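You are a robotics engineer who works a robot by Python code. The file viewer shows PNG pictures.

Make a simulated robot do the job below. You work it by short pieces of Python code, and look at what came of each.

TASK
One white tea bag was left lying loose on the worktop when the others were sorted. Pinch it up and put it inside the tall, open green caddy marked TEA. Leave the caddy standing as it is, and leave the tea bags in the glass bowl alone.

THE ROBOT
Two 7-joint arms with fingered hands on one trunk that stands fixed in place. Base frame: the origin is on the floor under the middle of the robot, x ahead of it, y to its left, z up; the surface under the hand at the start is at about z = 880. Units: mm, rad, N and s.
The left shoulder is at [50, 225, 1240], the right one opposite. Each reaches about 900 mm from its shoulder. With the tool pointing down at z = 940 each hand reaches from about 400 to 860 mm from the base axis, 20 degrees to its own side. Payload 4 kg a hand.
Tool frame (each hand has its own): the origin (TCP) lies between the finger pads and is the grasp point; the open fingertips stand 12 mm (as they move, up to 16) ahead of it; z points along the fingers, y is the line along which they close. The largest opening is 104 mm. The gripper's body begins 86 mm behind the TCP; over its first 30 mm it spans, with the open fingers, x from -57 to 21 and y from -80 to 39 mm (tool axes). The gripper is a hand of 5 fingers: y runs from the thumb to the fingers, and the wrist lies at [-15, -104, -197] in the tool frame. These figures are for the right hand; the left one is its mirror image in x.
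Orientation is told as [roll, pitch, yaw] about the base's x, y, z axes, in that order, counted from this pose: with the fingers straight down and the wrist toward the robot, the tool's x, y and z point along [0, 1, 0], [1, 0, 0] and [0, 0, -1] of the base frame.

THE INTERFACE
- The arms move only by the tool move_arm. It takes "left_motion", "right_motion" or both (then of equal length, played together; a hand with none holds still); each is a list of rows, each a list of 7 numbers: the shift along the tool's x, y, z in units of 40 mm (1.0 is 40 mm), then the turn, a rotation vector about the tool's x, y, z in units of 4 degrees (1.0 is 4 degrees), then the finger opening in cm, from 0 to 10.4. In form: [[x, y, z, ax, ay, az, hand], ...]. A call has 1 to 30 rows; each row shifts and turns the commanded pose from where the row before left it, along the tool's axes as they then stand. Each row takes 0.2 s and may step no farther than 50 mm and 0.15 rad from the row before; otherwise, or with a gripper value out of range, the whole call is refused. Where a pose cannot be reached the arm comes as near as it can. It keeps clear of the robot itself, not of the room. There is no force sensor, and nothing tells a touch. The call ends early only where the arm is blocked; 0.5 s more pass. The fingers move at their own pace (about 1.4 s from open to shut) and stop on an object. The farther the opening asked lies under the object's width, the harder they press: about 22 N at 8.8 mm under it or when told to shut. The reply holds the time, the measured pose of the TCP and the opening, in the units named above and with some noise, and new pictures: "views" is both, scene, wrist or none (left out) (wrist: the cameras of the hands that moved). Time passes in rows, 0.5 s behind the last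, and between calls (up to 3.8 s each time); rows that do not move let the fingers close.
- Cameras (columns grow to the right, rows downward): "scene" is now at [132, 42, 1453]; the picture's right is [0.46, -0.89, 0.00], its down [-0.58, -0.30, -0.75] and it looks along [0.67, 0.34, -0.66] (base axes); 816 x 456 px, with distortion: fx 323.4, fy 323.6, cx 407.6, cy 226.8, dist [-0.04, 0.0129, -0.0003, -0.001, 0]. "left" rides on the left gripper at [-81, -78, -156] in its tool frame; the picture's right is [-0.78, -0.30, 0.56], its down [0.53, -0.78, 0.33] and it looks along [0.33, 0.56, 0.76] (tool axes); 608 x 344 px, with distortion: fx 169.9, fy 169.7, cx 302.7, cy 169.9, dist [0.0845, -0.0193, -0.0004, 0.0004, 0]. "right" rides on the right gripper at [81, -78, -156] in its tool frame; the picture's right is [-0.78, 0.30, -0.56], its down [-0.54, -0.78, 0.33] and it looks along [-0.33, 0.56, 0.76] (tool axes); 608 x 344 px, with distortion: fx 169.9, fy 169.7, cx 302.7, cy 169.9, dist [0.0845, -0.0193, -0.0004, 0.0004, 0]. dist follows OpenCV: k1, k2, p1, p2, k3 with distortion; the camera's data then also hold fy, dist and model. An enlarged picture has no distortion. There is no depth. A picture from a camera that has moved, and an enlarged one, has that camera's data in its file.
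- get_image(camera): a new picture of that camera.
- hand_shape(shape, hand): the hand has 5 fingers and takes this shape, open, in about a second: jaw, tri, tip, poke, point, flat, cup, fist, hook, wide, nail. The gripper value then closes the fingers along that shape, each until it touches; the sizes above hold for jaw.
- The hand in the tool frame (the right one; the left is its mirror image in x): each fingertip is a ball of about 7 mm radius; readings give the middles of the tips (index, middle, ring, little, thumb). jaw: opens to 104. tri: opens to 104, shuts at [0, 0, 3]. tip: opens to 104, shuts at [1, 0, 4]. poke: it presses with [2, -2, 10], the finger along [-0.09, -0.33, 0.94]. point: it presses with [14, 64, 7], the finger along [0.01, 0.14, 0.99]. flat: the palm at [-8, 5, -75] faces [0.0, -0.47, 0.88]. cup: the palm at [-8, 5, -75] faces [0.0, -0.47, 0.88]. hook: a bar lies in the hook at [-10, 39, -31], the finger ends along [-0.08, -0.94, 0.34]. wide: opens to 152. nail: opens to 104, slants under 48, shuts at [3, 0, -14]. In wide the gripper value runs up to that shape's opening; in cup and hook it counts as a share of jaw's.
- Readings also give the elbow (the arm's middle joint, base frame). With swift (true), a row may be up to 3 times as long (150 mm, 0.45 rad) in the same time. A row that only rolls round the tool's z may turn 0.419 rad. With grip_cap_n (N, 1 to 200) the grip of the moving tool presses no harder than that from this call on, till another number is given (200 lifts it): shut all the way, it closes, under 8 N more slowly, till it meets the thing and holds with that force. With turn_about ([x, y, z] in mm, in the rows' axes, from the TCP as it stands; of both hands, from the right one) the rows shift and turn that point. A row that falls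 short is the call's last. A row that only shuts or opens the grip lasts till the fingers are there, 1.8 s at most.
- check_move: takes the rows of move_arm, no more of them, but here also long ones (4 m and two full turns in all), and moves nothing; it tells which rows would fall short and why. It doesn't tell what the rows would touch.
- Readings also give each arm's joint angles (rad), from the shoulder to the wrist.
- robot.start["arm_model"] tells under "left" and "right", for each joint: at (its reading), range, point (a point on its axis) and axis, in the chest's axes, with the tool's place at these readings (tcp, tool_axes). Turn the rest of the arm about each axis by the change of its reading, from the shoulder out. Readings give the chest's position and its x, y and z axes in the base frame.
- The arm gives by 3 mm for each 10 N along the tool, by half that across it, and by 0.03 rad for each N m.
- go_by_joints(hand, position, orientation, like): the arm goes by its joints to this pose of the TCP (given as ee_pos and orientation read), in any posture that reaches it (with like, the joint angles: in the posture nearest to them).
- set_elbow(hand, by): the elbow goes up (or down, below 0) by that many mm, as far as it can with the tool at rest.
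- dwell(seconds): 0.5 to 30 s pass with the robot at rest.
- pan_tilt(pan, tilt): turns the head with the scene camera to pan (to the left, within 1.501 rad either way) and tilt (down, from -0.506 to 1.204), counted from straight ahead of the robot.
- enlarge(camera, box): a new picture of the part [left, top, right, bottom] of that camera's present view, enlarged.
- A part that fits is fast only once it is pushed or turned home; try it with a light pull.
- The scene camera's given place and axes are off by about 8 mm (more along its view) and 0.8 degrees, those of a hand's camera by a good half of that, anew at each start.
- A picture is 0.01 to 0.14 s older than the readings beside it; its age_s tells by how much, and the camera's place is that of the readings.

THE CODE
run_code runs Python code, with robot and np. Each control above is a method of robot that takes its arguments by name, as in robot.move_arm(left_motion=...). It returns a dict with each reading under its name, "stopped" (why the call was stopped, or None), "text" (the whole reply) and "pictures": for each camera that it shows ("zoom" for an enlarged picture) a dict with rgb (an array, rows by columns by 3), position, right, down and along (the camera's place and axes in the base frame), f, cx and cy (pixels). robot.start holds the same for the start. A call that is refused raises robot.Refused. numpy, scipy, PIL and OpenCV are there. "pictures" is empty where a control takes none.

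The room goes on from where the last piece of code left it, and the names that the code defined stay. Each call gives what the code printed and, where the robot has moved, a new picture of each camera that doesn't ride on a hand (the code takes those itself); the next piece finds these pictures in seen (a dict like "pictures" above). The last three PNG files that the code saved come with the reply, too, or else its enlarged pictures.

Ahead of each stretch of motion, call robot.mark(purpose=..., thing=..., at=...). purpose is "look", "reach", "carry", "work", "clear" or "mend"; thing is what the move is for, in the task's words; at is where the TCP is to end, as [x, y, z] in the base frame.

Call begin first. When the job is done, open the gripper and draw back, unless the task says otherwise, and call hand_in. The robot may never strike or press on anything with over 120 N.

Request:
begin()

```text
The code runs in /workdir/runs/start0.
time: 0.0
left_ee_pos: [469.0, 383.6, 1279.4]
left_orientation: [-0.001, 0.0, 0.343]
left_finger_gap: 103.2
left_shape: jaw
left_fingertips: [[-6.1, 57.8, 2.7], [10.9, 58.5, 4.2], [27.8, 59.6, 0.3], [43.0, 56.8, -18.3], [-0.2, -58.8, 2.3]]
left_joint angles: [-0.063, 2.107, 0.461, 1.941, 1.7, -1.29, 0.941]
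left_elbow: [79.6, 523.6, 1426.6]
right_ee_pos: [512.0, 0.2, 1209.9]
right_orientation: [0.0, 0.0, 0.341]
right_finger_gap: 103.7
right_shape: jaw
right_fingertips: [[6.4, 58.3, 3.7], [-11.8, 59.5, 3.8], [-28.5, 59.2, -0.1], [-43.2, 57.0, -19.2], [-0.6, -59.5, 2.1]]
right_joint angles: [1.527, 0.353, -1.007, 1.848, 1.089, -1.782, 0.946]
right_elbow: [384.1, -329.5, 1235.4]
chest position: [-0.4, 0.4, 1240.2]
chest axes: [[1.0, 0.0, 0.0], [0.0, 1.0, 0.0], [0.0, 0.0, 1.0]]
head pan, tilt: [0.473, 0.716]
at 0 s; pictures: scene
```

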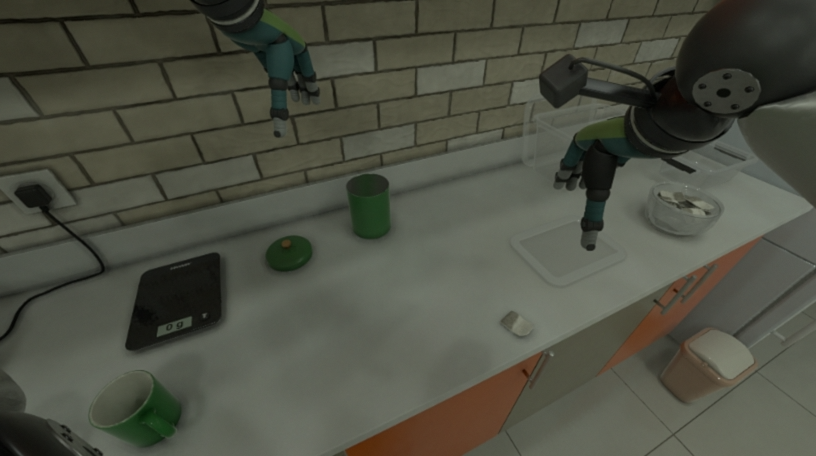

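```python
from PIL import Image
import cv2
print(robot.start.keys())
s=robot.start['pictures']['scene']
print({k:v for k,v in s.items() if k!='rgb'})
z1=robot.enlarge(camera='scene',box=[470,290,570,350])['pictures']['zoom']
z2=robot.enlarge(camera='scene',box=[300,160,440,250])['pictures']['zoom']
print({k:v for k,v in z1.items() if k!='rgb'}, z1['rgb'].shape)
print({k:v for k,v in z2.items() if k!='rgb'}, z2['rgb'].shape)
Image.fromarray(z1['rgb']).save('z1.png');Image.fromarray(z2['rgb']).save('z2.png')
r=robot.get_image(camera='right')['pictures']['right']
l=robot.get_image(camera='left')['pictures']['left']
print({k:v for k,v in r.items() if k!='rgb'})
print({k:v for k,v in l.items() if k!='rgb'})
Image.fromarray(np.vstack([r['rgb'],l['rgb']])).resize((1216,1376)).save('rl.png')
```

```text
dict_keys(['stopped', 'text', 'time', 'left_ee_pos', 'left_orientation', 'left_finger_gap', 'left_shape', 'left_fingertips', 'left_joint angles', 'left_elbow', 'right_ee_pos', 'right_orientation', 'right_finger_gap', 'right_shape', 'right_fingertips', 'right_joint angles', 'right_elbow', 'chest position', 'chest axes', 'head pan, tilt', 'pictures', 'arm_model'])
{'position': array([ 132.,   42., 1453.]), 'right': array([ 0.4559, -0.89  ,  0.    ]), 'down': array([-0.5841, -0.2992, -0.7545]), 'along': array([ 0.6716,  0.344 , -0.6563]), 'f': 323.4, 'cx': 407.6, 'cy': 226.8, 'fy': 323.6, 'dist': array([-0.04  ,  0.0129, -0.0003, -0.001 ,  0.    ]), 'model': 'radial', 'age_s': 0.023}
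{'position': array([ 132.,   42., 1453.]), 'right': array([ 0.4559, -0.89  ,  0.    ]), 'down': array([-0.5841, -0.2992, -0.7545]), 'along': array([ 0.6716,  0.344 , -0.6563]), 'f': 2371.1, 'cx': -426.9, 'cy': -465.0, 'age_s': 0.023} (453, 816, 3)
{'position': array([ 132.,   42., 1453.]), 'right': array([ 0.4559, -0.89  ,  0.    ]), 'down': array([-0.5841, -0.2992, -0.7545]), 'along': array([ 0.6716,  0.344 , -0.6563]), 'f': 1618.9, 'cx': 597.2, 'cy': 335.8, 'age_s': 0.023} (453, 816, 3)
{'position': array([ 411.3,   49.1, 1364.2]), 'right': array([ 0.5379, -0.6324,  0.5576]), 'down': array([-0.5526, -0.7639, -0.3333]), 'along': array([ 0.6368, -0.1288, -0.7602]), 'f': 169.9, 'cx': 302.7, 'cy': 169.9, 'fy': 169.7, 'dist': array([ 0.0845, -0.0193, -0.0004,  0.0004,  0.    ]), 'model': 'radial', 'age_s': 0.043}
{'position': array([ 423.6,  280.5, 1434.1]), 'right': array([-0.0177, -0.8303, -0.5569]), 'down': array([-0.9109,  0.243 , -0.3333]), 'along': array([ 0.4121,  0.5015, -0.7608]), 'f': 169.9, 'cx': 302.7, 'cy': 169.9, 'fy': 169.7, 'dist': array([ 0.0845, -0.0193, -0.0004,  0.0004,  0.    ]), 'model': 'radial', 'age_s': 0.041}
at 0 s; pictures: z1.png, z2.png, rl.png
```

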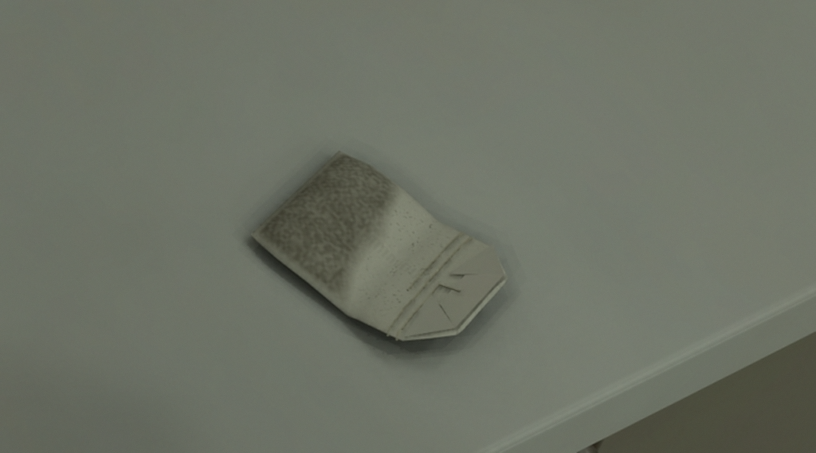

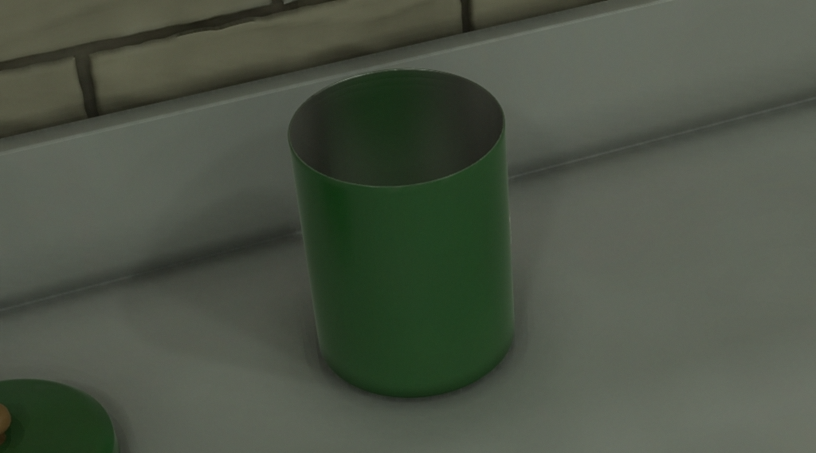

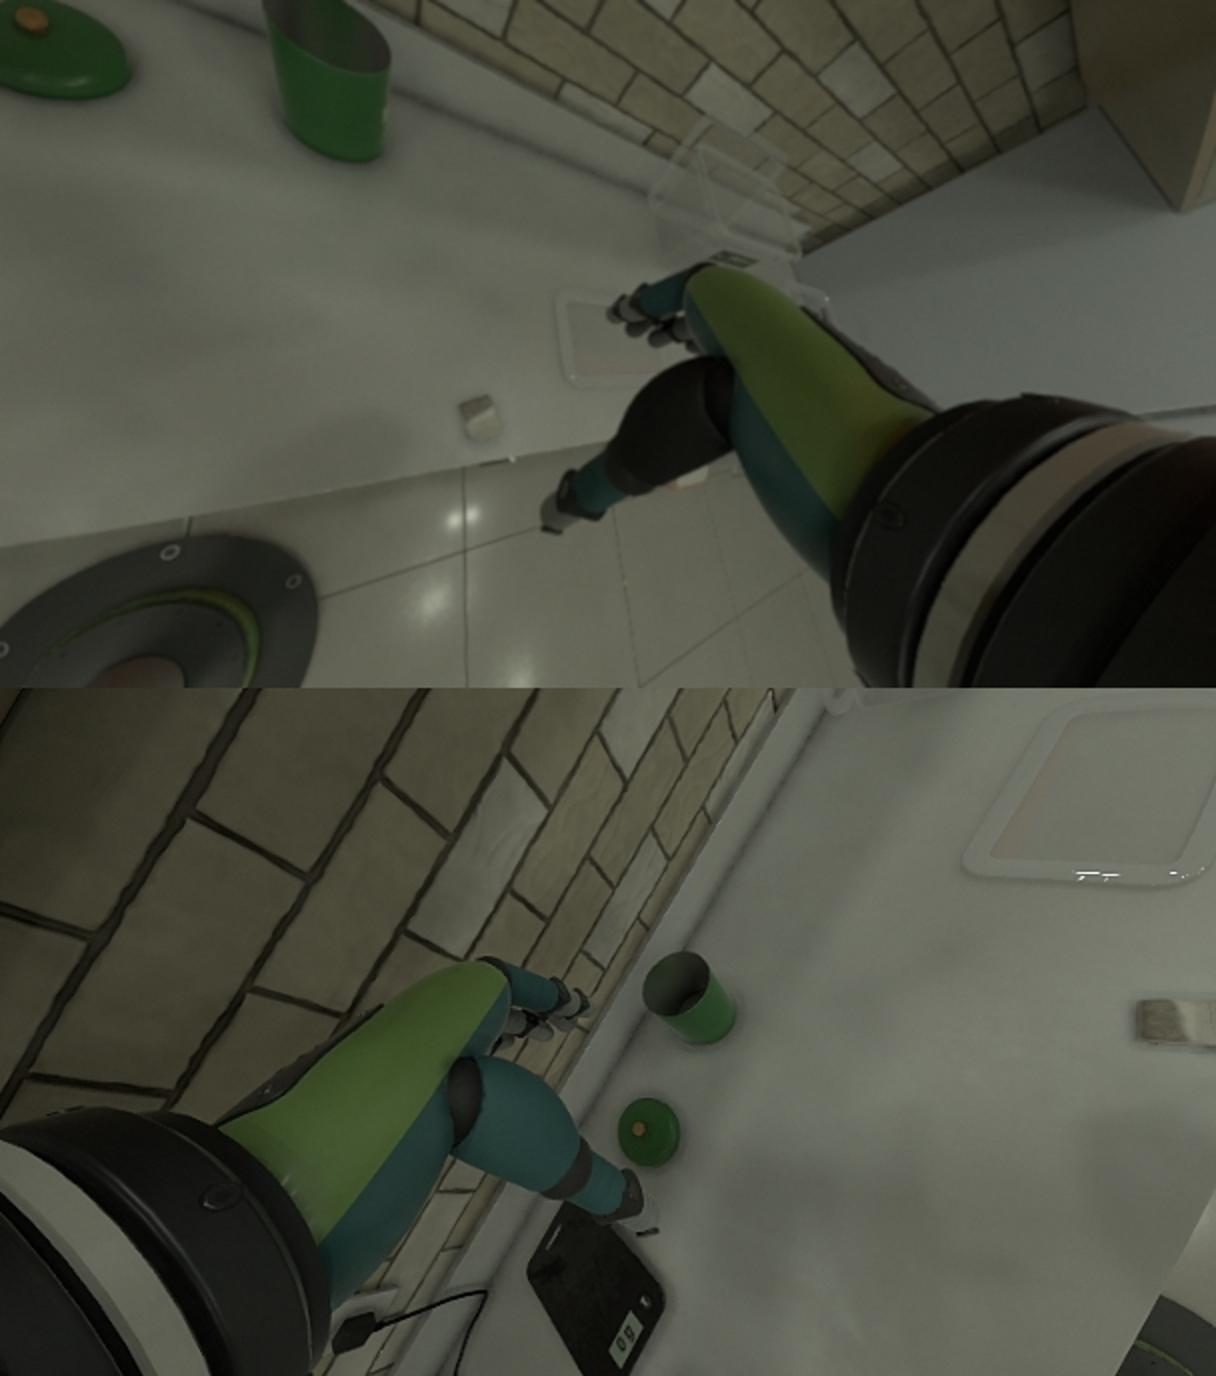

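```python
def ray(p,u,v):
    if 'dist' in p and p.get('dist') is not None:
        K=np.array([[p['f'],0,p['cx']],[0,p.get('fy',p['f']),p['cy']],[0,0,1.]])
        x,y=cv2.undistortPointsIter(np.array([[[u,v]]],float),K,np.array(p['dist'],float),None,None,(3,100,1e-9))[0,0]
    else:
        x=(u-p['cx'])/p['f'];y=(v-p['cy'])/p['f']
    d=x*np.array(p['right'])+y*np.array(p['down'])+np.array(p['along'])
    return np.array(p['position'],float),d/np.linalg.norm(d)
def onz(p,u,v,z):
    o,d=ray(p,u,v);return o+d*(z-o[2])/d[2]
def proj(p,P):
    q=np.array(P,float)-p['position'];c=np.array([q@p['right'],q@p['down'],q@p['along']])
    if 'dist' in p:
        K=np.array([[p['f'],0,p['cx']],[0,p.get('fy',p['f']),p['cy']],[0,0,1.]])
        return cv2.projectPoints(c[None],np.zeros(3),np.zeros(3),K,np.array(p['dist'],float))[0][0,0]
    return np.array([p['f']*c[0]/c[2]+p['cx'],p['f']*c[1]/c[2]+p['cy']])
def tri(*rs):
    A=np.zeros((3,3));b=np.zeros(3)
    for o,d in rs:
        M=np.eye(3)-np.outer(d,d);A+=M;b+=M@o
    P=np.linalg.solve(A,b)
    return P,[float(np.linalg.norm(np.cross(P-o,d))) for o,d in rs]
def br(im,g=1.7): return np.clip(im.astype(float)*g,0,255).astype(np.uint8)
zr=robot.enlarge(camera='right',box=[195,183,285,235])['pictures']['zoom']
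zl=robot.enlarge(camera='left',box=[540,142,608,192])['pictures']['zoom']
zlc=robot.enlarge(camera='left',box=[295,122,395,182])['pictures']['zoom']
for n,z in(('zr',zr),('zl',zl),('zlc',zlc)):
    Image.fromarray(br(z['rgb'])).save(n+'.png');print(z['rgb'].shape,z['f'])
for uv in [(341,152),(251,236),(399,340),(459,332),(506,279),(471,236),(350,316),(395,184)]:
    print(uv,onz(z1,*uv,882).round(1))
```

```text
(346, 608, 3) 1137.0
(346, 608, 3) 1274.9
(346, 608, 3) 983.0
(341, 152) [578.9  27.2 882. ]
(251, 236) [540.6  42.7 882. ]
(399, 340) [ 5.276e+02 -3.000e-01  8.820e+02]
(459, 332) [537.1 -13.9 882. ]
(506, 279) [558.9 -22.  882. ]
(471, 236) [568.1 -10.9 882. ]
(350, 316) [528.7  12.9 882. ]
(395, 184) [575.2  11.3 882. ]
at 0 s; pictures: zr.png, zl.png, zlc.png
```

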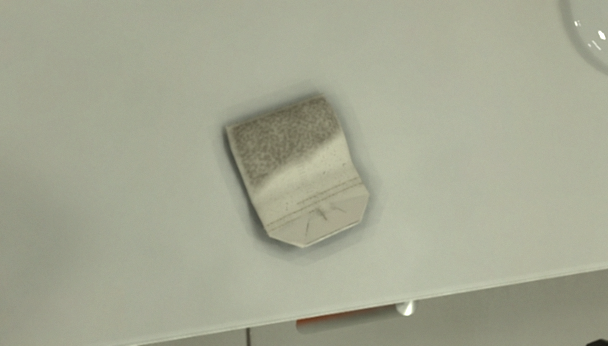

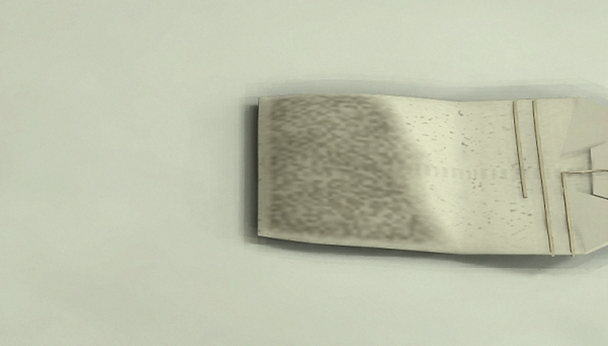

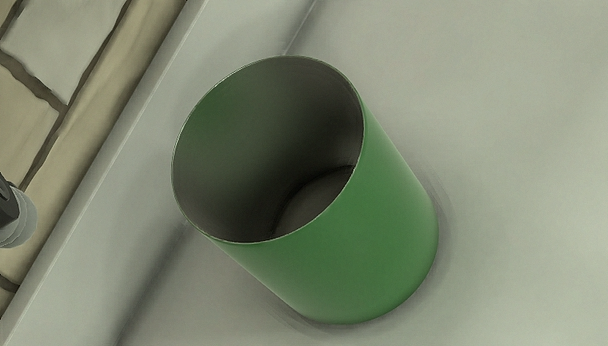

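```python
pts={'A(far bottom corner)':[(z1,341,152),(zr,322,94),(zl,259,97)],
'B(near bottom corner)':[(z1,251,236),(zr,225,126),(zl,258,236)],
'C(near shoulder)':[(z1,399,340),(zr,269,236),(zl,585,254)],
'D':[(z1,459,332),(zr,303,247)],
'E':[(z1,506,279),(zr,361,221)],
'F(far shoulder)':[(z1,490,246),(zr,369,196),(zl,590,98)],
'staple':[(z1,450,281),(zr,321,211),(zl,590,172)]}
for k,v in pts.items():
    P,e=tri(*[ray(*a) for a in v]);print(k,P.round(1),np.round(e,1), [onz(*a,884)[:2].round(1) for a in v])
from scipy.optimize import least_squares
rim2=[(288,137),(300,103),(340,79),(400,69),(450,75),(490,95),(505,122),(494,150),(450,177),(385,187),(330,179),(300,160)]
riml=[(171,175),(180,135),(210,90),(250,63),(290,55),(330,68),(357,98),(364,130),(353,175),(320,217),(280,238),(240,243),(200,229),(180,205)]
def res(x):
    r=[]
    for p,L in((z2,rim2),(zlc,riml)):
        for uv in L:
            P=onz(p,*uv,x[2]);r.append(np.hypot(*(P[:2]-x[:2]))-x[3])
    return r
o=least_squares(res,[650,400,1000,45]);print(o.x,np.abs(o.fun).max())
for p,L in((z2,[(322,360),(350,385),(410,398),(470,385),(510,352)]),(zlc,[(300,317),(340,324),(390,310),(425,275),(438,235)])):
    print([onz(p,*uv,882)[:2].round(1) for uv in L])
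# counter front edge & backsplash
print([onz(z1,*uv,880).round(0) for uv in [(487,450),(815,290)]],[onz(zr,*uv,880).round(0) for uv in [(140,342),(605,268)]])
print([onz(z2,*uv,880).round(0) for uv in [(0,309),(815,98)]])
print(robot.start['arm_model'])
```

```text
A(far bottom corner) [586.3  28.8 878.2] [3.9 4.9 3.9] [array([577.3,  27.3]), array([585.6,  33.7]), array([586.7,  27.5])]
B(near bottom corner) [547.9  44.3 878.3] [4.1 5.3 3.8] [array([539.2,  42.7]), array([548.5,  49.2]), array([548.1,  42.8])]
C(near shoulder) [5.303e+02 8.000e-01 8.845e+02] [3.8 4.8 4. ] [array([ 5.262e+02, -1.000e-01]), array([532.5,   5.1]), array([531.8,  -3.9])]
D [541.5 -11.5 875.3] [3.1 3.1] [array([535.7, -13.7]), array([538.9,  -7.4])]
E [566.5 -20.6 871.3] [2.5 2.5] [array([557.4, -21.7]), array([562.2, -16.3])]
F(far shoulder) [568.4 -15.  886.9] [4.  4.7 4.2] [array([565.7, -15.9]), array([571.5, -11.2]), array([570.9, -21.2])]
staple [549.5  -6.1 890. ] [3.8 5.3 3.5] [array([549.9,  -8.5]), array([553.3,  -1.9]), array([552. , -13.2])]
[699.48729248 442.86817218 996.44588502  54.71773703] 4.211048005481516
[array([632.7, 461.8]), array([623.1, 437.8]), array([629. , 404.8]), array([651.5, 382.3]), array([683.5, 376.5])]
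[array([648.1, 471.2]), array([637.8, 447.1]), array([639.5, 416.6]), array([656. , 393.6]), array([678.7, 382.3])]
[array([508., -27., 880.]), array([595., -97., 880.])] [array([477.,   9., 880.]), array([ 630., -113.,  880.])]
[array([589., 645., 880.]), array([992., 324., 880.])]
{'left': {'at': [-0.06231, 2.10696, 0.46077, 1.94081, 1.69908, -1.2898, 0.94108], 'range': [[-1.15192, 2.96706], [-0.40143, 2.56563], [-2.56563, 2.56563], [0.03491, 2.51327], [-2.86234, 2.86234], [-2.00713, 2.00713], [-3.00197, 3.00197]], 'point': [[50.0, 155.0, 0.0], [50.0, 225.0, 0.0], [53.3, 315.3, 53.5], [79.5, 521.3, 185.0], [175.9, 480.5, 209.4], [365.3, 363.3, 236.2], [396.5, 374.4, 192.3]], 'axis': [[0.0, -1.0, 0.0], [0.9981, 0.0, -0.0623], [-0.0318, -0.8596, -0.5099], [0.3958, 0.4576, -0.7962], [-0.8442, 0.5226, -0.1193], [-0.4092, -0.772, -0.4864], [-0.5668, -0.2027, 0.7985]], 'slides': [False, False, False, False, False, False, False], 'tcp': [468.7, 384.3, 39.0], 'tool_axes': [[-0.3369, 0.9415, -0.0001], [0.9415, 0.3369, 0.0002], [0.0002, -0.0001, -1.0]]}, 'right': {'at': [1.52769, 0.35256, -1.00671, 1.84918, 1.08856, -1.78285, 0.94544], 'range': [[-1.15192, 2.96706], [-0.40143, 2.56563], [-2.56563, 2.56563], [0.03491, 2.51327], [-2.86234, 2.86234], [-2.00713, 2.00713], [-3.00197, 3.00197]], 'point': [[50.0, -155.0, 0.0], [50.0, -225.0, 0.0], [148.5, -261.3, -4.2], [384.5, -330.0, -3.7], [409.0, -241.7, 52.5], [419.0, -49.3, 167.5], [450.2, -38.2, 123.6]], 'axis': [[0.0, -1.0, 0.0], [-0.0431, 0.0, -0.9991], [0.9376, -0.3453, -0.0405], [-0.148, -0.5018, 0.8522], [0.0448, 0.8574, 0.5127], [0.8067, -0.3337, 0.4877], [0.5667, 0.2025, -0.7987]], 'slides': [False, False, False, False, False, False, False], 'tcp': [512.3, 0.0, -29.7], 'tool_axes': [[-0.3363, 0.9418, 0.0002], [0.9418, 0.3363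, -0.0001], [-0.0001, 0.0002, -1.0]]}}
at 0 s; pictures: none, as the robot has not moved
```

```python
zb=robot.enlarge(camera='scene',box=[645,180,730,235])['pictures']['zoom']
Image.fromarray(br(zb['rgb'])).save('zb.png')
z3=robot.enlarge(camera='scene',box=[492,305,544,343])['pictures']['zoom']
Image.fromarray(br(z3['rgb'])).save('z3.png')
zrc=robot.enlarge(camera='right',box=[110,0,220,90])['pictures']['zoom']
Image.fromarray(br(zrc['rgb'])).save('zrc.png')
```

```text
at 0 s; pictures: zb.png, z3.png, zrc.png
```

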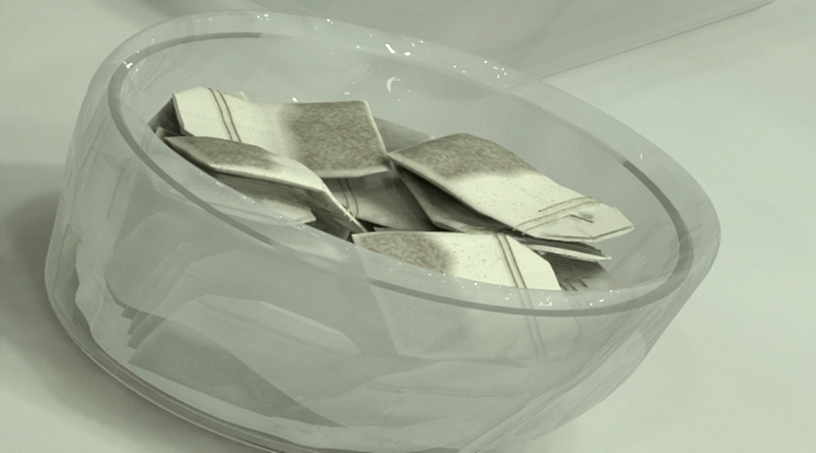

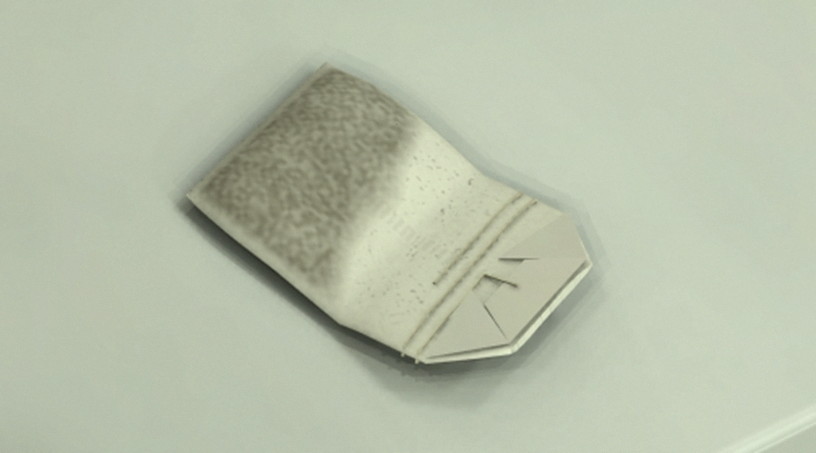

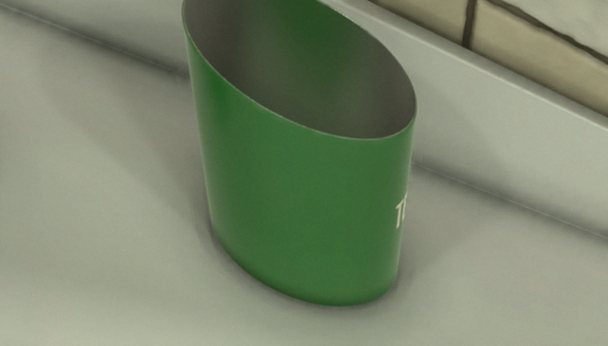

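```python
from scipy.spatial.transform import Rotation as Rot, Slerp
R0=np.array([[0,1,0],[1,0,0],[0,0,-1.]]).T
def RM(rpy): return Rot.from_euler('xyz',rpy).as_matrix()@R0
def rows_from(p,R,poses):
    out=[]
    for (q,Q,g) in poses:
        d=R.T@(np.array(q)-p);w=Rot.from_matrix(R.T@Q).as_rotvec()
        out.append([*(d/40),*(np.degrees(w)/4),float(g)]);p=np.array(q,float);R=Q
    return [[float(x) for x in r] for r in out]
def bez(C,t):
    C=[np.array(c,float) for c in C]
    while len(C)>1: C=[(1-t)*a+t*b for a,b in zip(C[:-1],C[1:])]
    return C[0]
def path(C,Ra,Rb,ga,gb,n,rot_end=1.0,g_end=1.0):
    T=np.linspace(0,1,400);P=np.array([bez(C,t) for t in T]);L=np.r_[0,np.cumsum(np.linalg.norm(np.diff(P,axis=0),axis=1))]
    sl=Slerp([0,1],Rot.from_matrix([Ra,Rb]));out=[]
    u=np.arange(1,n+1);v=np.minimum(1,np.minimum((u-0.3)/2.5,(n+0.7-u)/3.5));s=np.cumsum(v)/v.sum()
    for k in s:
        q=np.array([np.interp(k*L[-1],L,P[:,i]) for i in range(3)])
        out.append((q,sl(min(1,k/rot_end)).as_matrix(),ga+(gb-ga)*min(1,k/g_end)))
    return out
cp=np.array([468.9,384.0,1279.3]);cR=RM([0,0,0.3435])
yaw=-0.383
hover=np.array([560.,20.,930.])
ps=path([cp,[505,290,1090],[556,70,1010],hover],cR,RM([0,0,yaw]),10.4,5.2,17,0.9,0.8)
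rows=rows_from(cp,cR,ps)
print(np.round([np.linalg.norm(r[:3])*40 for r in rows],0))
RR=RM([0,0,0.341]);rp=np.array([512,0,1210.])
rpts=[rp+RR@np.array(t) for t in [[0,-60,2],[6,59,3],[-28,60,0],[0,-50,-60],[81,-78,-156],[-15,-104,-197]]]
for q,Q,g in ps[5:]:
    lp=[q+Q@np.array(t) for t in [[-81,-78,-156],[15,-104,-197],[-50,-110,-200]]]
    print(q.round(0),[int(min(np.linalg.norm(a-b) for b in rpts)) for a in lp])
print(robot.check_move(left_motion=rows)['text'])
```

```text
[10. 24. 36. 36. 36. 36. 36. 36. 36. 36. 36. 36. 36. 36. 28. 17.  7.]
[ 502.  279. 1141.] [159, 238, 173]
[ 509.  253. 1117.] [153, 222, 159]
[ 516.  226. 1094.] [153, 208, 149]
[ 523.  198. 1073.] [147, 198, 143]
[ 530.  169. 1052.] [122, 191, 143]
[ 537.  140. 1031.] [100, 189, 141]
[ 544.  112. 1011.] [85, 174, 117]
[550.  83. 990.] [80, 151, 96]
[555.  55. 968.] [88, 135, 83]
[558.  35. 949.] [103, 124, 79]
[560.  24. 936.] [116, 123, 83]
[560.  20. 930.] [122, 123, 86]
left hand would fall short: row 13, 14, 15, 16, 17 (row 13: joint 1, 2 at its end (1 is at the shoulder); short by 11.0 mm and 0.017 rad; another posture of the arm reaches the last pose)
left fingertips at the last pose, as now bent (base frame): [[611.0, -7.0, 927.0], [619.0, 8.0, 926.0], [626.0, 24.0, 930.0], [629.0, 39.0, 949.0], [505.0, 42.0, 928.0]]
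at 0 s; pictures: scene
```

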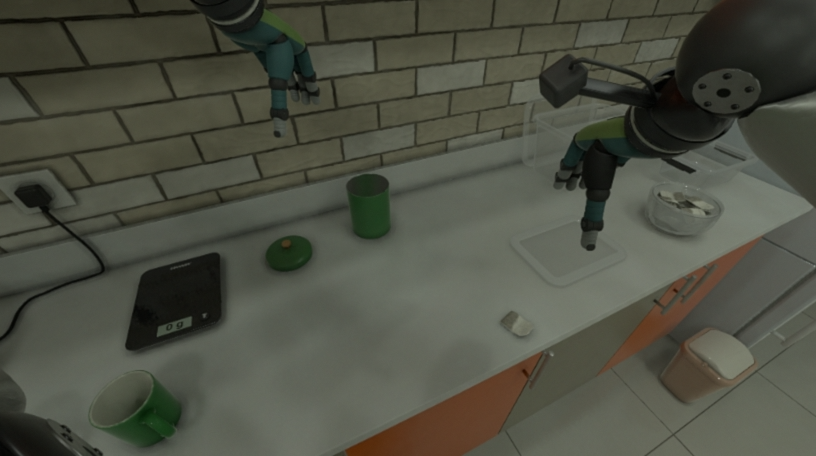

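```python
AM=robot.start['arm_model'];CH=np.array([-0.4,0.4,1240.2])
def fk(q,side='left'):
    m=AM[side];R=np.eye(3);t=np.zeros(3);pts=[]
    for i in range(7):
        a=np.array(m['axis'][i]);a/=np.linalg.norm(a);p=np.array(m['point'][i])
        pts.append(R@p+t+CH)
        Ri=Rot.from_rotvec(a*(q[i]-m['at'][i])).as_matrix()
        t=R@(p-Ri@p)+t;R=R@Ri
    return R@np.array(m['tcp'])+t+CH,R@np.array(m['tool_axes']).T,np.array(pts)
lo,hi=np.array(AM['left']['range']).T
q0=np.array(AM['left']['at'])
def ik(p,R,qs,w=0.0,qref=None):
    qref=qs if qref is None else qref
    def f(q):
        a,B,_=fk(q);return np.r_[(a-p)/100,Rot.from_matrix(B@R.T).as_rotvec()*3,w*(q-qref)]
    o=least_squares(f,np.clip(qs,lo+1e-3,hi-1e-3),bounds=(lo,hi));return o.x,np.abs(o.fun[:6]).max()
print(fk(q0)[0],fk(q0)[1].round(3))
rng=np.random.default_rng(0)
for name,P,R in(('grasp',np.array([560,20,890.]),RM([0,0,yaw])),('drop',np.array([699,443,1000.]),RM([0,0,0.3]))):
    S=[]
    for i in range(50):
        q,e=ik(P,R,rng.uniform(lo,hi),1e-3)
        if e<2e-3:S.append(q)
    S.sort(key=lambda q:(np.sign(q[5]),fk(q)[2][3][2]))
    print(name)
    for q in S: print(q.round(2),fk(q)[2][3].round(0),np.minimum(q-lo,hi-q).min().round(2))
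```

```text
[ 468.3  384.7 1279.2] [[-0.337  0.942  0.   ]
 [ 0.942  0.337 -0.   ]
 [-0.     0.    -1.   ]]
grasp
[ 0.4  -0.1  -0.35  1.73  0.05 -1.49  0.01] [201. 183. 927.] 0.3
[ 0.33 -0.37 -0.12  1.73 -0.16 -1.48 -0.28] [174.  97. 939.] 0.03
[ 0.33 -0.4  -0.09  1.73 -0.18 -1.47 -0.32] [172.  87. 942.] 0.0
[ 0.33 -0.4  -0.09  1.73 -0.18 -1.47 -0.32] [172.  87. 942.] 0.0
[ 0.78  0.38 -0.99  1.73  0.48 -1.32  0.64] [ 289.  340. 1011.] 0.69
[ 0.96  0.46 -1.23  1.73  0.58 -1.22  0.82] [ 316.  365. 1061.] 0.78
[ 1.01  0.48 -1.3   1.73  0.61 -1.19  0.86] [ 323.  369. 1075.] 0.78
[ 1.05  0.49 -1.35  1.73  0.62 -1.17  0.9 ] [ 328.  372. 1085.] 0.78
[ 1.24  0.5  -1.6   1.73  0.7  -1.06  1.06] [ 349.  377. 1138.] 0.78
[ 1.44  0.48 -1.85  1.73  0.76 -0.93  1.22] [ 366.  369. 1193.] 0.71
[ 1.65  0.39 -2.14  1.73  0.8  -0.77  1.43] [ 380.  343. 1257.] 0.43
[ 1.8   0.28 -2.35  1.73  0.79 -0.64  1.64] [ 384.  307. 1305.] 0.22
[ 1.85  0.23 -2.42  1.73  0.78 -0.59  1.73] [ 384.  291. 1321.] 0.14
[ 1.94  0.12 -2.57  1.73  0.71 -0.49  1.94] [ 381.  255. 1349.] 0.0
[ 0.59  0.23 -0.72  1.73 -2.81  1.41 -2.73] [255. 292. 964.] 0.05
[ 1.01  0.48 -1.3   1.73 -2.54  1.19 -2.28] [ 323.  369. 1074.] 0.33
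[ 1.26  0.5  -1.62  1.73 -2.44  1.04 -2.07] [ 351.  376. 1143.] 0.43
[ 1.39  0.49 -1.79  1.73 -2.4   0.97 -1.96] [ 362.  372. 1179.] 0.46
[ 1.56  0.44 -2.01  1.73 -2.36  0.85 -1.81] [ 374.  357. 1227.] 0.5
[ 1.72  0.35 -2.22  1.73 -2.34  0.72 -1.63] [ 382.  330. 1277.] 0.34
[ 1.94  0.11 -2.57  1.73 -2.43  0.49 -1.2 ] [ 381.  255. 1349.] 0.0
drop
[ 0.88  0.27  0.23  1.21  0.02 -1.47 -0.05] [ 322.  324. 1042.] 0.53
[ 0.88  0.3   0.18  1.21  0.07 -1.47 -0.02] [ 318.  333. 1042.] 0.53
[ 0.91  0.2   0.34  1.21 -0.08 -1.47 -0.14] [ 330.  300. 1044.] 0.53
[ 0.87  0.38  0.08  1.21  0.17 -1.46  0.06] [ 310.  355. 1045.] 0.54
[ 0.86  0.44 -0.03  1.21  0.26 -1.45  0.13] [ 303.  375. 1050.] 0.56
[ 0.87  0.48 -0.08  1.21  0.31 -1.44  0.17] [ 300.  385. 1054.] 0.57
[ 0.96  0.08  0.53  1.21 -0.26 -1.45 -0.27] [ 345.  264. 1055.] 0.48
[ 0.88  0.54 -0.18  1.21  0.4  -1.41  0.23] [ 294.  403. 1063.] 0.59
[ 0.88  0.57 -0.22  1.21  0.43 -1.4   0.26] [ 292.  410. 1066.] 0.6
[ 0.92  0.67 -0.4   1.21  0.56 -1.35  0.35] [ 284.  436. 1086.] 0.66
[ 1.08 -0.07  0.82  1.21 -0.51 -1.37 -0.46] [ 365.  216. 1087.] 0.33
[ 1.22 -0.17  1.09  1.21 -0.72 -1.27 -0.61] [ 380.  185. 1129.] 0.24
[ 1.16  0.87 -0.98  1.21  0.89 -1.16  0.58] [ 272.  483. 1156.] 0.84
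[ 1.22  0.9  -1.1   1.21  0.95 -1.12  0.61] [ 271.  488. 1169.] 0.88
[ 1.25  0.91 -1.15  1.21  0.97 -1.11  0.62] [ 271.  489. 1176.] 0.9
[ 1.77 -0.17  2.05  1.21 -1.39 -0.77 -0.94] [ 393.  185. 1299.] 0.24
[ 1.78 -0.16  2.07  1.21 -1.41 -0.75 -0.94] [ 392.  187. 1303.] 0.24
[ 1.9   0.83 -2.31  1.21  1.49 -0.69  0.81] [ 287.  475. 1307.] 0.25
[ 1.93  0.82 -2.37  1.21  1.52 -0.66  0.81] [ 289.  471. 1314.] 0.19
[-1.13  2.4   0.57  1.21  1.67 -0.56  0.81] [ 297.  454. 1338.] 0.02
[ 2.01  0.05  2.57  1.21 -1.92 -0.42 -0.89] [ 373.  255. 1372.] 0.0
[ 2.01  0.05  2.57  1.21 -1.92 -0.42 -0.89] [ 373.  255. 1372.] 0.0
[-1.04  2.57  0.24  1.21  2.04 -0.38  0.69] [ 315.  412. 1373.] 0.0
[-1.04  2.57  0.24  1.21  2.04 -0.38  0.69] [ 315.  412. 1373.] 0.0
[-1.04  2.57  0.24  1.21  2.04 -0.38  0.69] [ 315.  412. 1373.] 0.0
[ 0.89  0.58 -0.25  1.21 -2.69  1.4  -2.87] [ 290.  414. 1069.] 0.13
[ 1.2  -0.16  1.06  1.21  2.44  1.28  2.55] [ 378.  188. 1123.] 0.25
[ 1.35 -0.21  1.32  1.21  2.25  1.17  2.43] [ 388.  170. 1168.] 0.19
[ 1.51 -0.23  1.61  1.21  2.06  1.02  2.32] [ 394.  165. 1220.] 0.17
[ 1.57  0.93 -1.7   1.21 -1.94  0.93 -2.41] [ 274.  495. 1237.] 0.6
[ 1.71  0.91 -1.95  1.21 -1.84  0.84 -2.37] [ 278.  490. 1265.] 0.62
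[ 1.74  0.9  -2.01  1.21 -1.81  0.81 -2.36] [ 279.  489. 1272.] 0.56
[ 1.74 -0.18  1.99  1.21  1.79  0.8   2.21] [ 394.  181. 1289.] 0.22
[ 1.84  0.87 -2.19  1.21 -1.72  0.74 -2.34] [ 283.  481. 1293.] 0.37
[ 1.84 -0.12  2.19  1.21  1.64  0.68  2.19] [ 390.  199. 1321.] 0.28
[ 2.01  0.75 -2.57  1.21 -1.48  0.56 -2.33] [ 297.  455. 1337.] 0.0
[ 2.01  0.75 -2.57  1.21 -1.48  0.56 -2.33] [ 297.  455. 1337.] 0.0
[ 2.01  0.75 -2.57  1.21 -1.48  0.56 -2.33] [ 297.  455. 1337.] 0.0
[ 2.01  0.75 -2.57  1.21 -1.48  0.56 -2.33] [ 297.  455. 1337.] 0.0
[-1.04  2.57  0.24  1.21 -1.1   0.38 -2.45] [ 315.  412. 1373.] 0.0
[-1.04  2.57  0.24  1.21 -1.1   0.38 -2.45] [ 315.  412. 1373.] 0.0
at 0 s; pictures: none, as the robot has not moved
```

```python
def sim(P,R,qg):
    q1,e=ik(np.array(P,float),R,np.array(qg),1e-3);print('goal',q1.round(2),e,fk(q1)[2][3].round(0))
    for t in np.linspace(0,1,11):
        q=q0+t*(q1-q0);p,Q,J=fk(q)
        lp=[p+Q@np.array(x) for x in [[-81,-78,-156],[15,-104,-197],[-50,-110,-200],[0,60,0]]]
        print(round(t,1),p.round(0),Rot.from_matrix(Q@R0.T).as_euler('xyz').round(2),'elbow',J[3].round(0),[int(min(np.linalg.norm(a-b) for b in rpts)) for a in lp])
    return q1
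qa=sim([558,25,945],RM([0,0,yaw]),[1.1,0.45,-1.35,1.8,0.65,-1.25,0.9])
qb=sim([550,90,985],RM([0,0,yaw]),[1.1,0.55,-1.35,1.8,0.7,-1.3,0.9])
```

```text
goal [ 1.13  0.51 -1.31  1.8   0.72 -1.26  0.88] 3.169487452845586e-08 [ 336.  380. 1110.]
0.0 [ 468.  385. 1279.] [-0.   -0.    0.34] elbow [  79.  522. 1425.] [242, 335, 276, 382]
0.1 [ 466.  443. 1242.] [-0.08  0.02  0.44] elbow [  61.  549. 1375.] [300, 386, 326, 446]
0.2 [ 466.  476. 1189.] [-0.14  0.06  0.5 ] elbow [  56.  567. 1320.] [343, 422, 362, 482]
0.3 [ 474.  483. 1129.] [-0.19  0.11  0.5 ] elbow [  63.  575. 1264.] [367, 441, 381, 494]
0.4 [ 488.  462. 1070.] [-0.23  0.16  0.47] elbow [  84.  573. 1211.] [372, 442, 382, 486]
0.5 [ 509.  416. 1018.] [-0.26  0.19  0.39] elbow [ 115.  561. 1165.] [348, 426, 365, 459]
0.6 [530. 351. 979.] [-0.27  0.2   0.27] elbow [ 156.  540. 1128.] [290, 390, 328, 418]
0.7 [549. 273. 954.] [-0.25  0.18  0.13] elbow [ 202.  510. 1104.] [222, 320, 257, 370]
0.8 [561. 189. 942.] [-0.21  0.14 -0.03] elbow [ 250.  473. 1093.] [158, 243, 185, 322]
0.9 [564. 104. 940.] [-0.13  0.07 -0.2 ] elbow [ 296.  429. 1095.] [128, 171, 131, 285]
1.0 [558.  25. 945.] [ 0.   -0.   -0.38] elbow [ 336.  380. 1110.] [107, 118, 76, 267]
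goal [ 1.17  0.69 -1.25  1.93  0.84 -1.27  0.81] 8.292839837054089e-08 [ 311.  435. 1136.]
0.0 [ 468.  385. 1279.] [-0.   -0.    0.34] elbow [  79.  522. 1425.] [242, 335, 276, 382]
0.1 [ 463.  436. 1247.] [-0.06  0.01  0.42] elbow [  60.  546. 1381.] [293, 380, 320, 439]
0.2 [ 461.  467. 1202.] [-0.12  0.04  0.46] elbow [  53.  564. 1333.] [329, 412, 351, 470]
0.3 [ 465.  474. 1152.] [-0.16  0.08  0.46] elbow [  57.  573. 1283.] [349, 429, 367, 481]
0.4 [ 477.  458. 1102.] [-0.2   0.12  0.42] elbow [  73.  575. 1235.] [352, 429, 368, 471]
0.5 [ 494.  422. 1057.] [-0.23  0.14  0.34] elbow [ 100.  569. 1193.] [341, 415, 352, 445]
0.6 [ 514.  368. 1023.] [-0.24  0.15  0.23] elbow [ 136.  555. 1159.] [304, 387, 324, 405]
0.7 [ 532.  303. 1000.] [-0.23  0.13  0.1 ] elbow [ 178.  534. 1136.] [245, 347, 285, 357]
0.8 [545. 232. 987.] [-0.19  0.1  -0.05] elbow [ 224.  507. 1124.] [185, 281, 227, 306]
0.9 [551. 159. 983.] [-0.11  0.05 -0.21] elbow [ 269.  473. 1124.] [140, 215, 174, 260]
1.0 [550.  90. 985.] [ 0.   -0.   -0.38] elbow [ 311.  435. 1136.] [93, 160, 110, 229]
at 0 s; pictures: none, as the robot has not moved
```

```python
robot.mark(purpose='reach',thing='loose white tea bag',at=[559,22,945])
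a=robot.hand_shape(shape='nail',hand='left');print(a['left_fingertips'],a['left_finger_gap'])
a=robot.go_by_joints(hand='left',position=[559,22,945],orientation=[0,0,yaw],like=[float(x) for x in qa])
print(a['text'])
cp=np.array([559,22,945.]);cR=RM([0,0,yaw])
l1=robot.get_image(camera='left')['pictures']['left']
Image.fromarray(br(l1['rgb'],1.4)).resize((1216,688),Image.LANCZOS).save('l1.png')
c=proj(l1,[558,15,883]);print(c)
zl1=robot.enlarge(camera='left',box=[int(c[0]-55),int(c[1]-32),int(c[0]+55),int(c[1]+32)])['pictures']['zoom']
Image.fromarray(br(zl1['rgb'],1.5)).resize((1216,692),Image.LANCZOS).save('zl1.png');print(zl1['rgb'].shape)
```

```text
[[-0.7, 57.7, 2.7], [9.0, -2.2, -43.0], [24.7, -7.8, -49.4], [36.0, -8.8, -55.3], [-0.2, -58.8, 2.3]] 103.1
time: 5.2
left_ee_pos: [557.3, 23.2, 945.0]
left_orientation: [0.004, 0.0, -0.382]
left_finger_gap: 103.9
left_shape: nail
left_fingertips: [[-0.7, 57.2, 2.5], [8.5, -2.7, -46.9], [24.9, -7.1, -54.9], [35.9, -8.1, -62.3], [-0.7, -60.1, 3.0]]
left_joint angles: [1.096, 0.496, -1.267, 1.801, 0.695, -1.286, 0.862]
left_elbow: [336.4, 372.2, 1099.9]
right_ee_pos: [511.9, 0.2, 1209.9]
right_orientation: [0.0, 0.0, 0.343]
right_finger_gap: 103.7
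right_shape: jaw
right_fingertips: [[6.4, 58.3, 3.7], [-11.8, 59.5, 3.8], [-28.5, 59.2, -0.1], [-43.2, 57.0, -19.2], [-0.6, -59.5, 2.1]]
right_joint angles: [1.527, 0.353, -1.007, 1.848, 1.089, -1.784, 0.946]
right_elbow: [384.1, -329.5, 1235.4]
chest position: [-0.4, 0.4, 1240.2]
chest axes: [[1.0, 0.0, 0.0], [0.0, 1.0, 0.0], [0.0, 0.0, 1.0]]
head pan, tilt: [0.473, 0.716]
[331.47314622 206.52543019]
(346, 608, 3)
at 5 s; pictures: scene, l1.png, zl1.png
```

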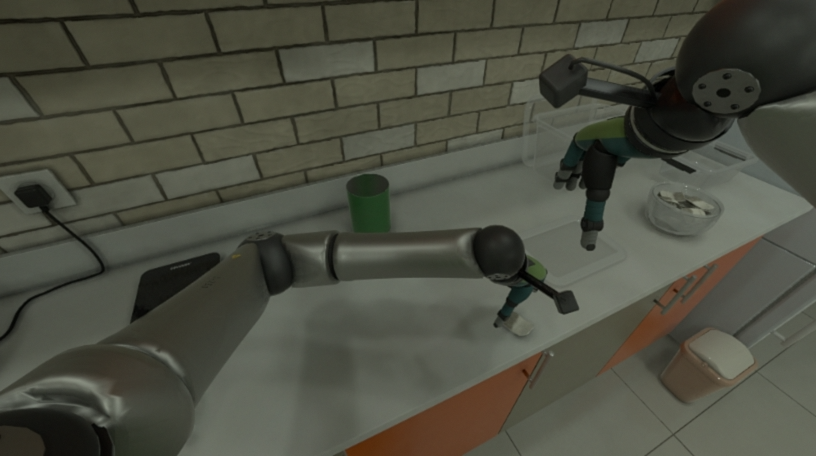

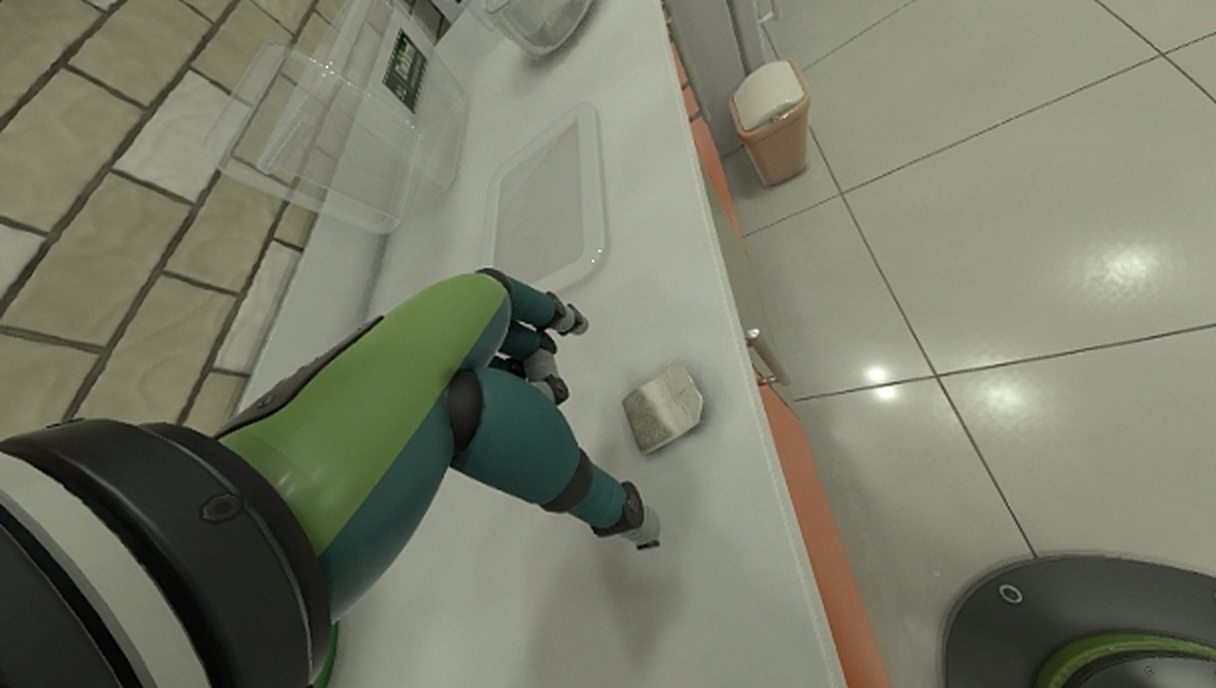

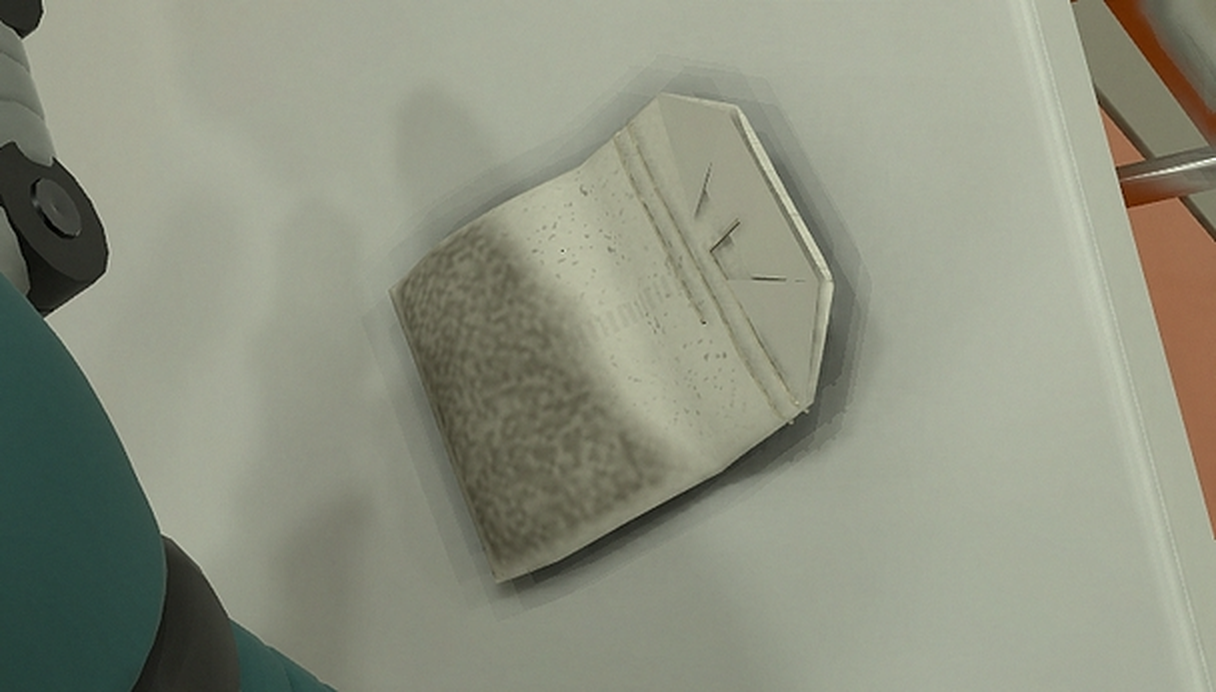

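```python
obs={'A':[(z1,341,152),(zr,322,94),(zl,259,97),(zl1,389/2,291/2)],
'B':[(z1,251,236),(zr,225,126),(zl,258,236),(zl1,498/2,582/2)],
'C':[(z1,401,340),(zr,269,236),(zl,585,254),(zl1,812/2,404/2)],
'D':[(z1,459,332),(zr,303,247),(zl1,832/2,282/2)],
'E':[(z1,506,279),(zr,361,221),(zl1,738/2,106/2)],
'F':[(z1,491,246),(zr,369,196),(zl,590,98),(zl1,661/2,94/2)]}
for k,v in obs.items():
    P,e=tri(*[ray(*a) for a in v]);print(k,P.round(1),np.round(e,1),'l1 on 884:',onz(*v[-1],884).round(1), 'left only',tri(*[ray(*a) for a in v[-2:]])[0].round(1))
Tp=np.array(a['left_ee_pos']);TR=RM(a['left_orientation'])
ft=[Tp+TR@np.array(t) for t in a['left_fingertips']]
zi=robot.enlarge(camera='left',box=[255,135,315,185])['pictures']['zoom']
zt=robot.enlarge(camera='left',box=[290,235,350,285])['pictures']['zoom']
ims=[]
for z,P in((zi,ft[0]),(zt,ft[4])):
    im=cv2.resize(br(z['rgb'],1.5),None,fx=2,fy=2,interpolation=cv2.INTER_CUBIC);u=proj(z,P)*2
    rad=2*7*z['f']/((P-z['position'])@z['along'])
    cv2.circle(im,(int(u[0]),int(u[1])),int(rad),(255,0,0),1);cv2.circle(im,(int(u[0]),int(u[1])),3,(255,0,0),-1);ims.append(im)
Image.fromarray(np.vstack(ims)).save('tips.png')
```

```text
A [585.6  29.8 882.9] [6.4 3.9 2.7 4.1] l1 on 884: [589.6  31.  884. ] left only [585.6  29.7 889.5]
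B [547.9  45.2 881.8] [6.3 4.2 3.1 3.8] l1 on 884: [550.8  46.3 884. ] left only [547.8  44.7 889.1]
C [530.7   1.4 886.6] [5.4 4.1 3.5 3.2] l1 on 884: [534.9   3.1 884. ] left only [530.2   1.7 895.3]
D [542.1 -10.5 877.3] [4.1 2.7 3.2] l1 on 884: [542.4  -9.4 884. ] left only [540.3  -8.4 884.9]
E [566.9 -19.7 874.6] [3.8 2.6 3.9] l1 on 884: [566.3 -18.7 884. ] left only [562.2 -17.3 888.8]
F [568.6 -14.5 889.5] [5.8 4.1 3.3 3.7] l1 on 884: [575.9 -13.7 884. ] left only [567.7 -14.2 897.6]
at 5 s; pictures: tips.png
```

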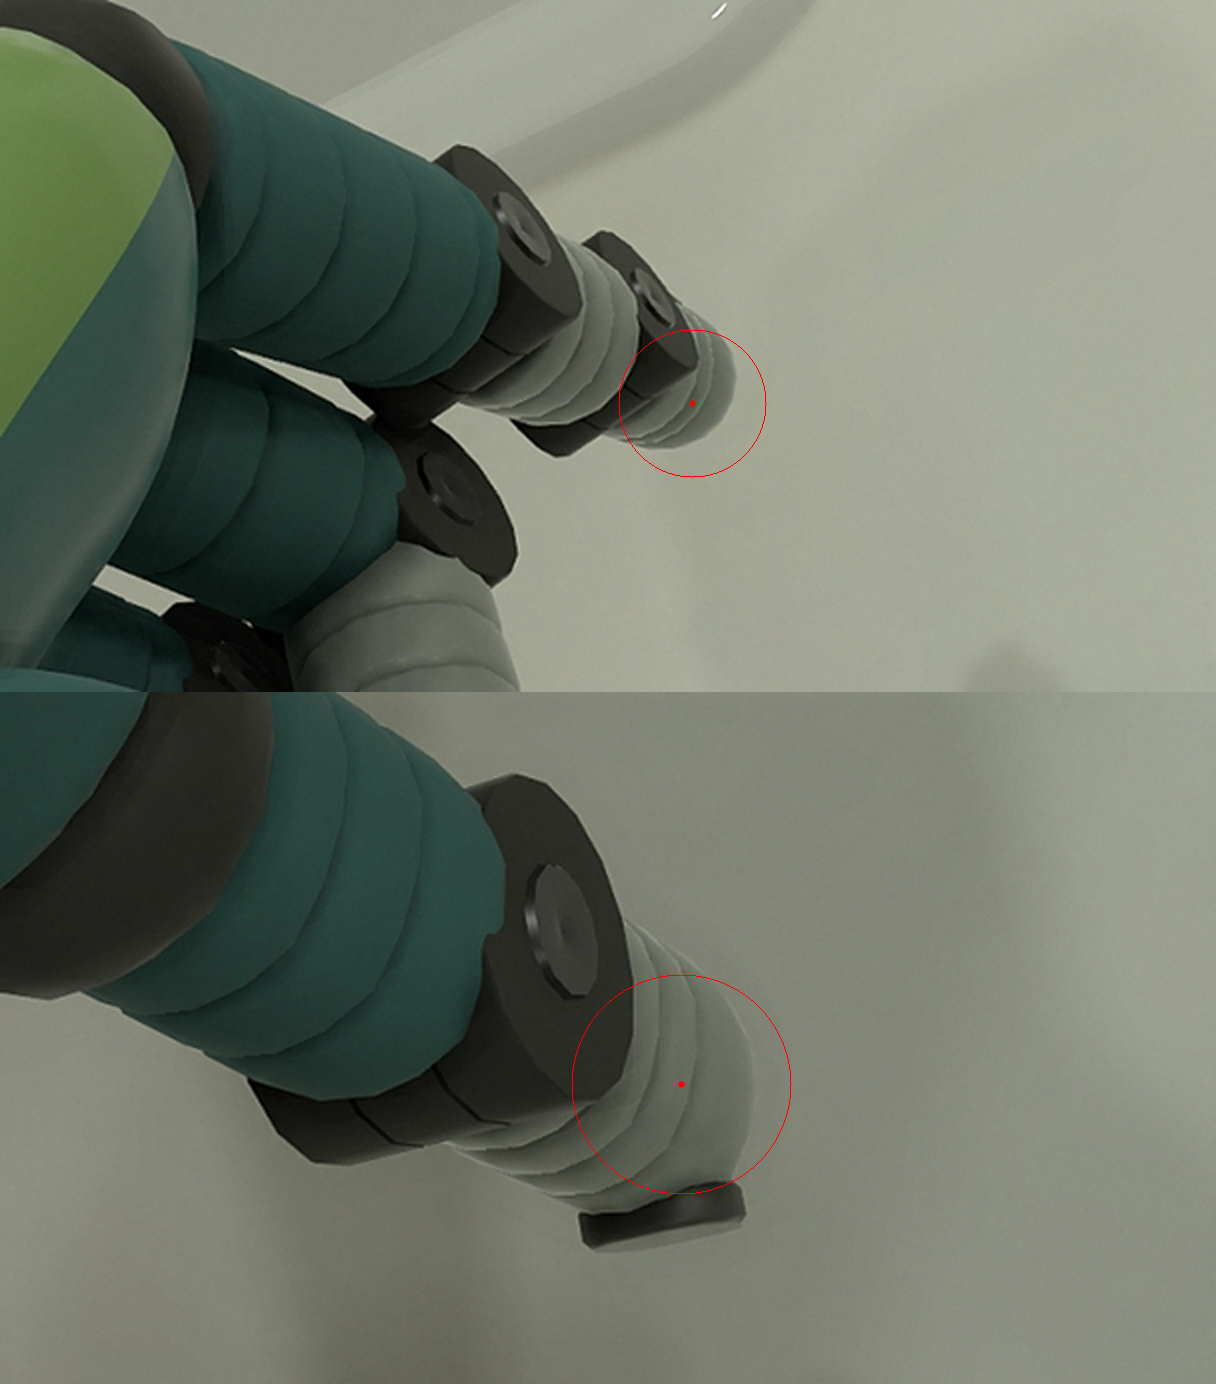

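```python
zs=robot.enlarge(camera='scene',box=[480,290,560,345])['pictures']['zoom']
zs2=robot.enlarge(camera='scene',box=[545,160,625,260])['pictures']['zoom']
zrr=robot.enlarge(camera='right',box=[255,130,345,280])['pictures']['zoom']
def draw(z,Ps,name,s=1,g=1.6):
    im=cv2.resize(br(z['rgb'],g),None,fx=s,fy=s,interpolation=cv2.INTER_CUBIC)
    for P in Ps:
        u=proj(z,P)*s;rad=s*7*z['f']/((P-z['position'])@z['along'])
        cv2.circle(im,(int(u[0]),int(u[1])),int(rad),(255,0,0),1);print(name,(u/s).round(1))
    Image.fromarray(im).save(name+'.png')
rT=np.array([512,0.2,1209.9]);rR=RM([0,0,0.342]);rft=[rT+rR@np.array(t) for t in a['right_fingertips']]
draw(zs,[ft[4]],'zs',2);draw(zs2,[rft[0],rft[4]],'zs2',2);draw(zrr,[rft[0],rft[4],ft[4]],'zrr',2)
```

```text
zs [231.3 241.2]
zs2 [288.1 103.5]
zs2 [425.3 359.9]
zrr [327.   67.6]
zrr [261.4 299.1]
zrr [115.5 192.9]
at 5 s; pictures: zs.png, zs2.png, zrr.png
```

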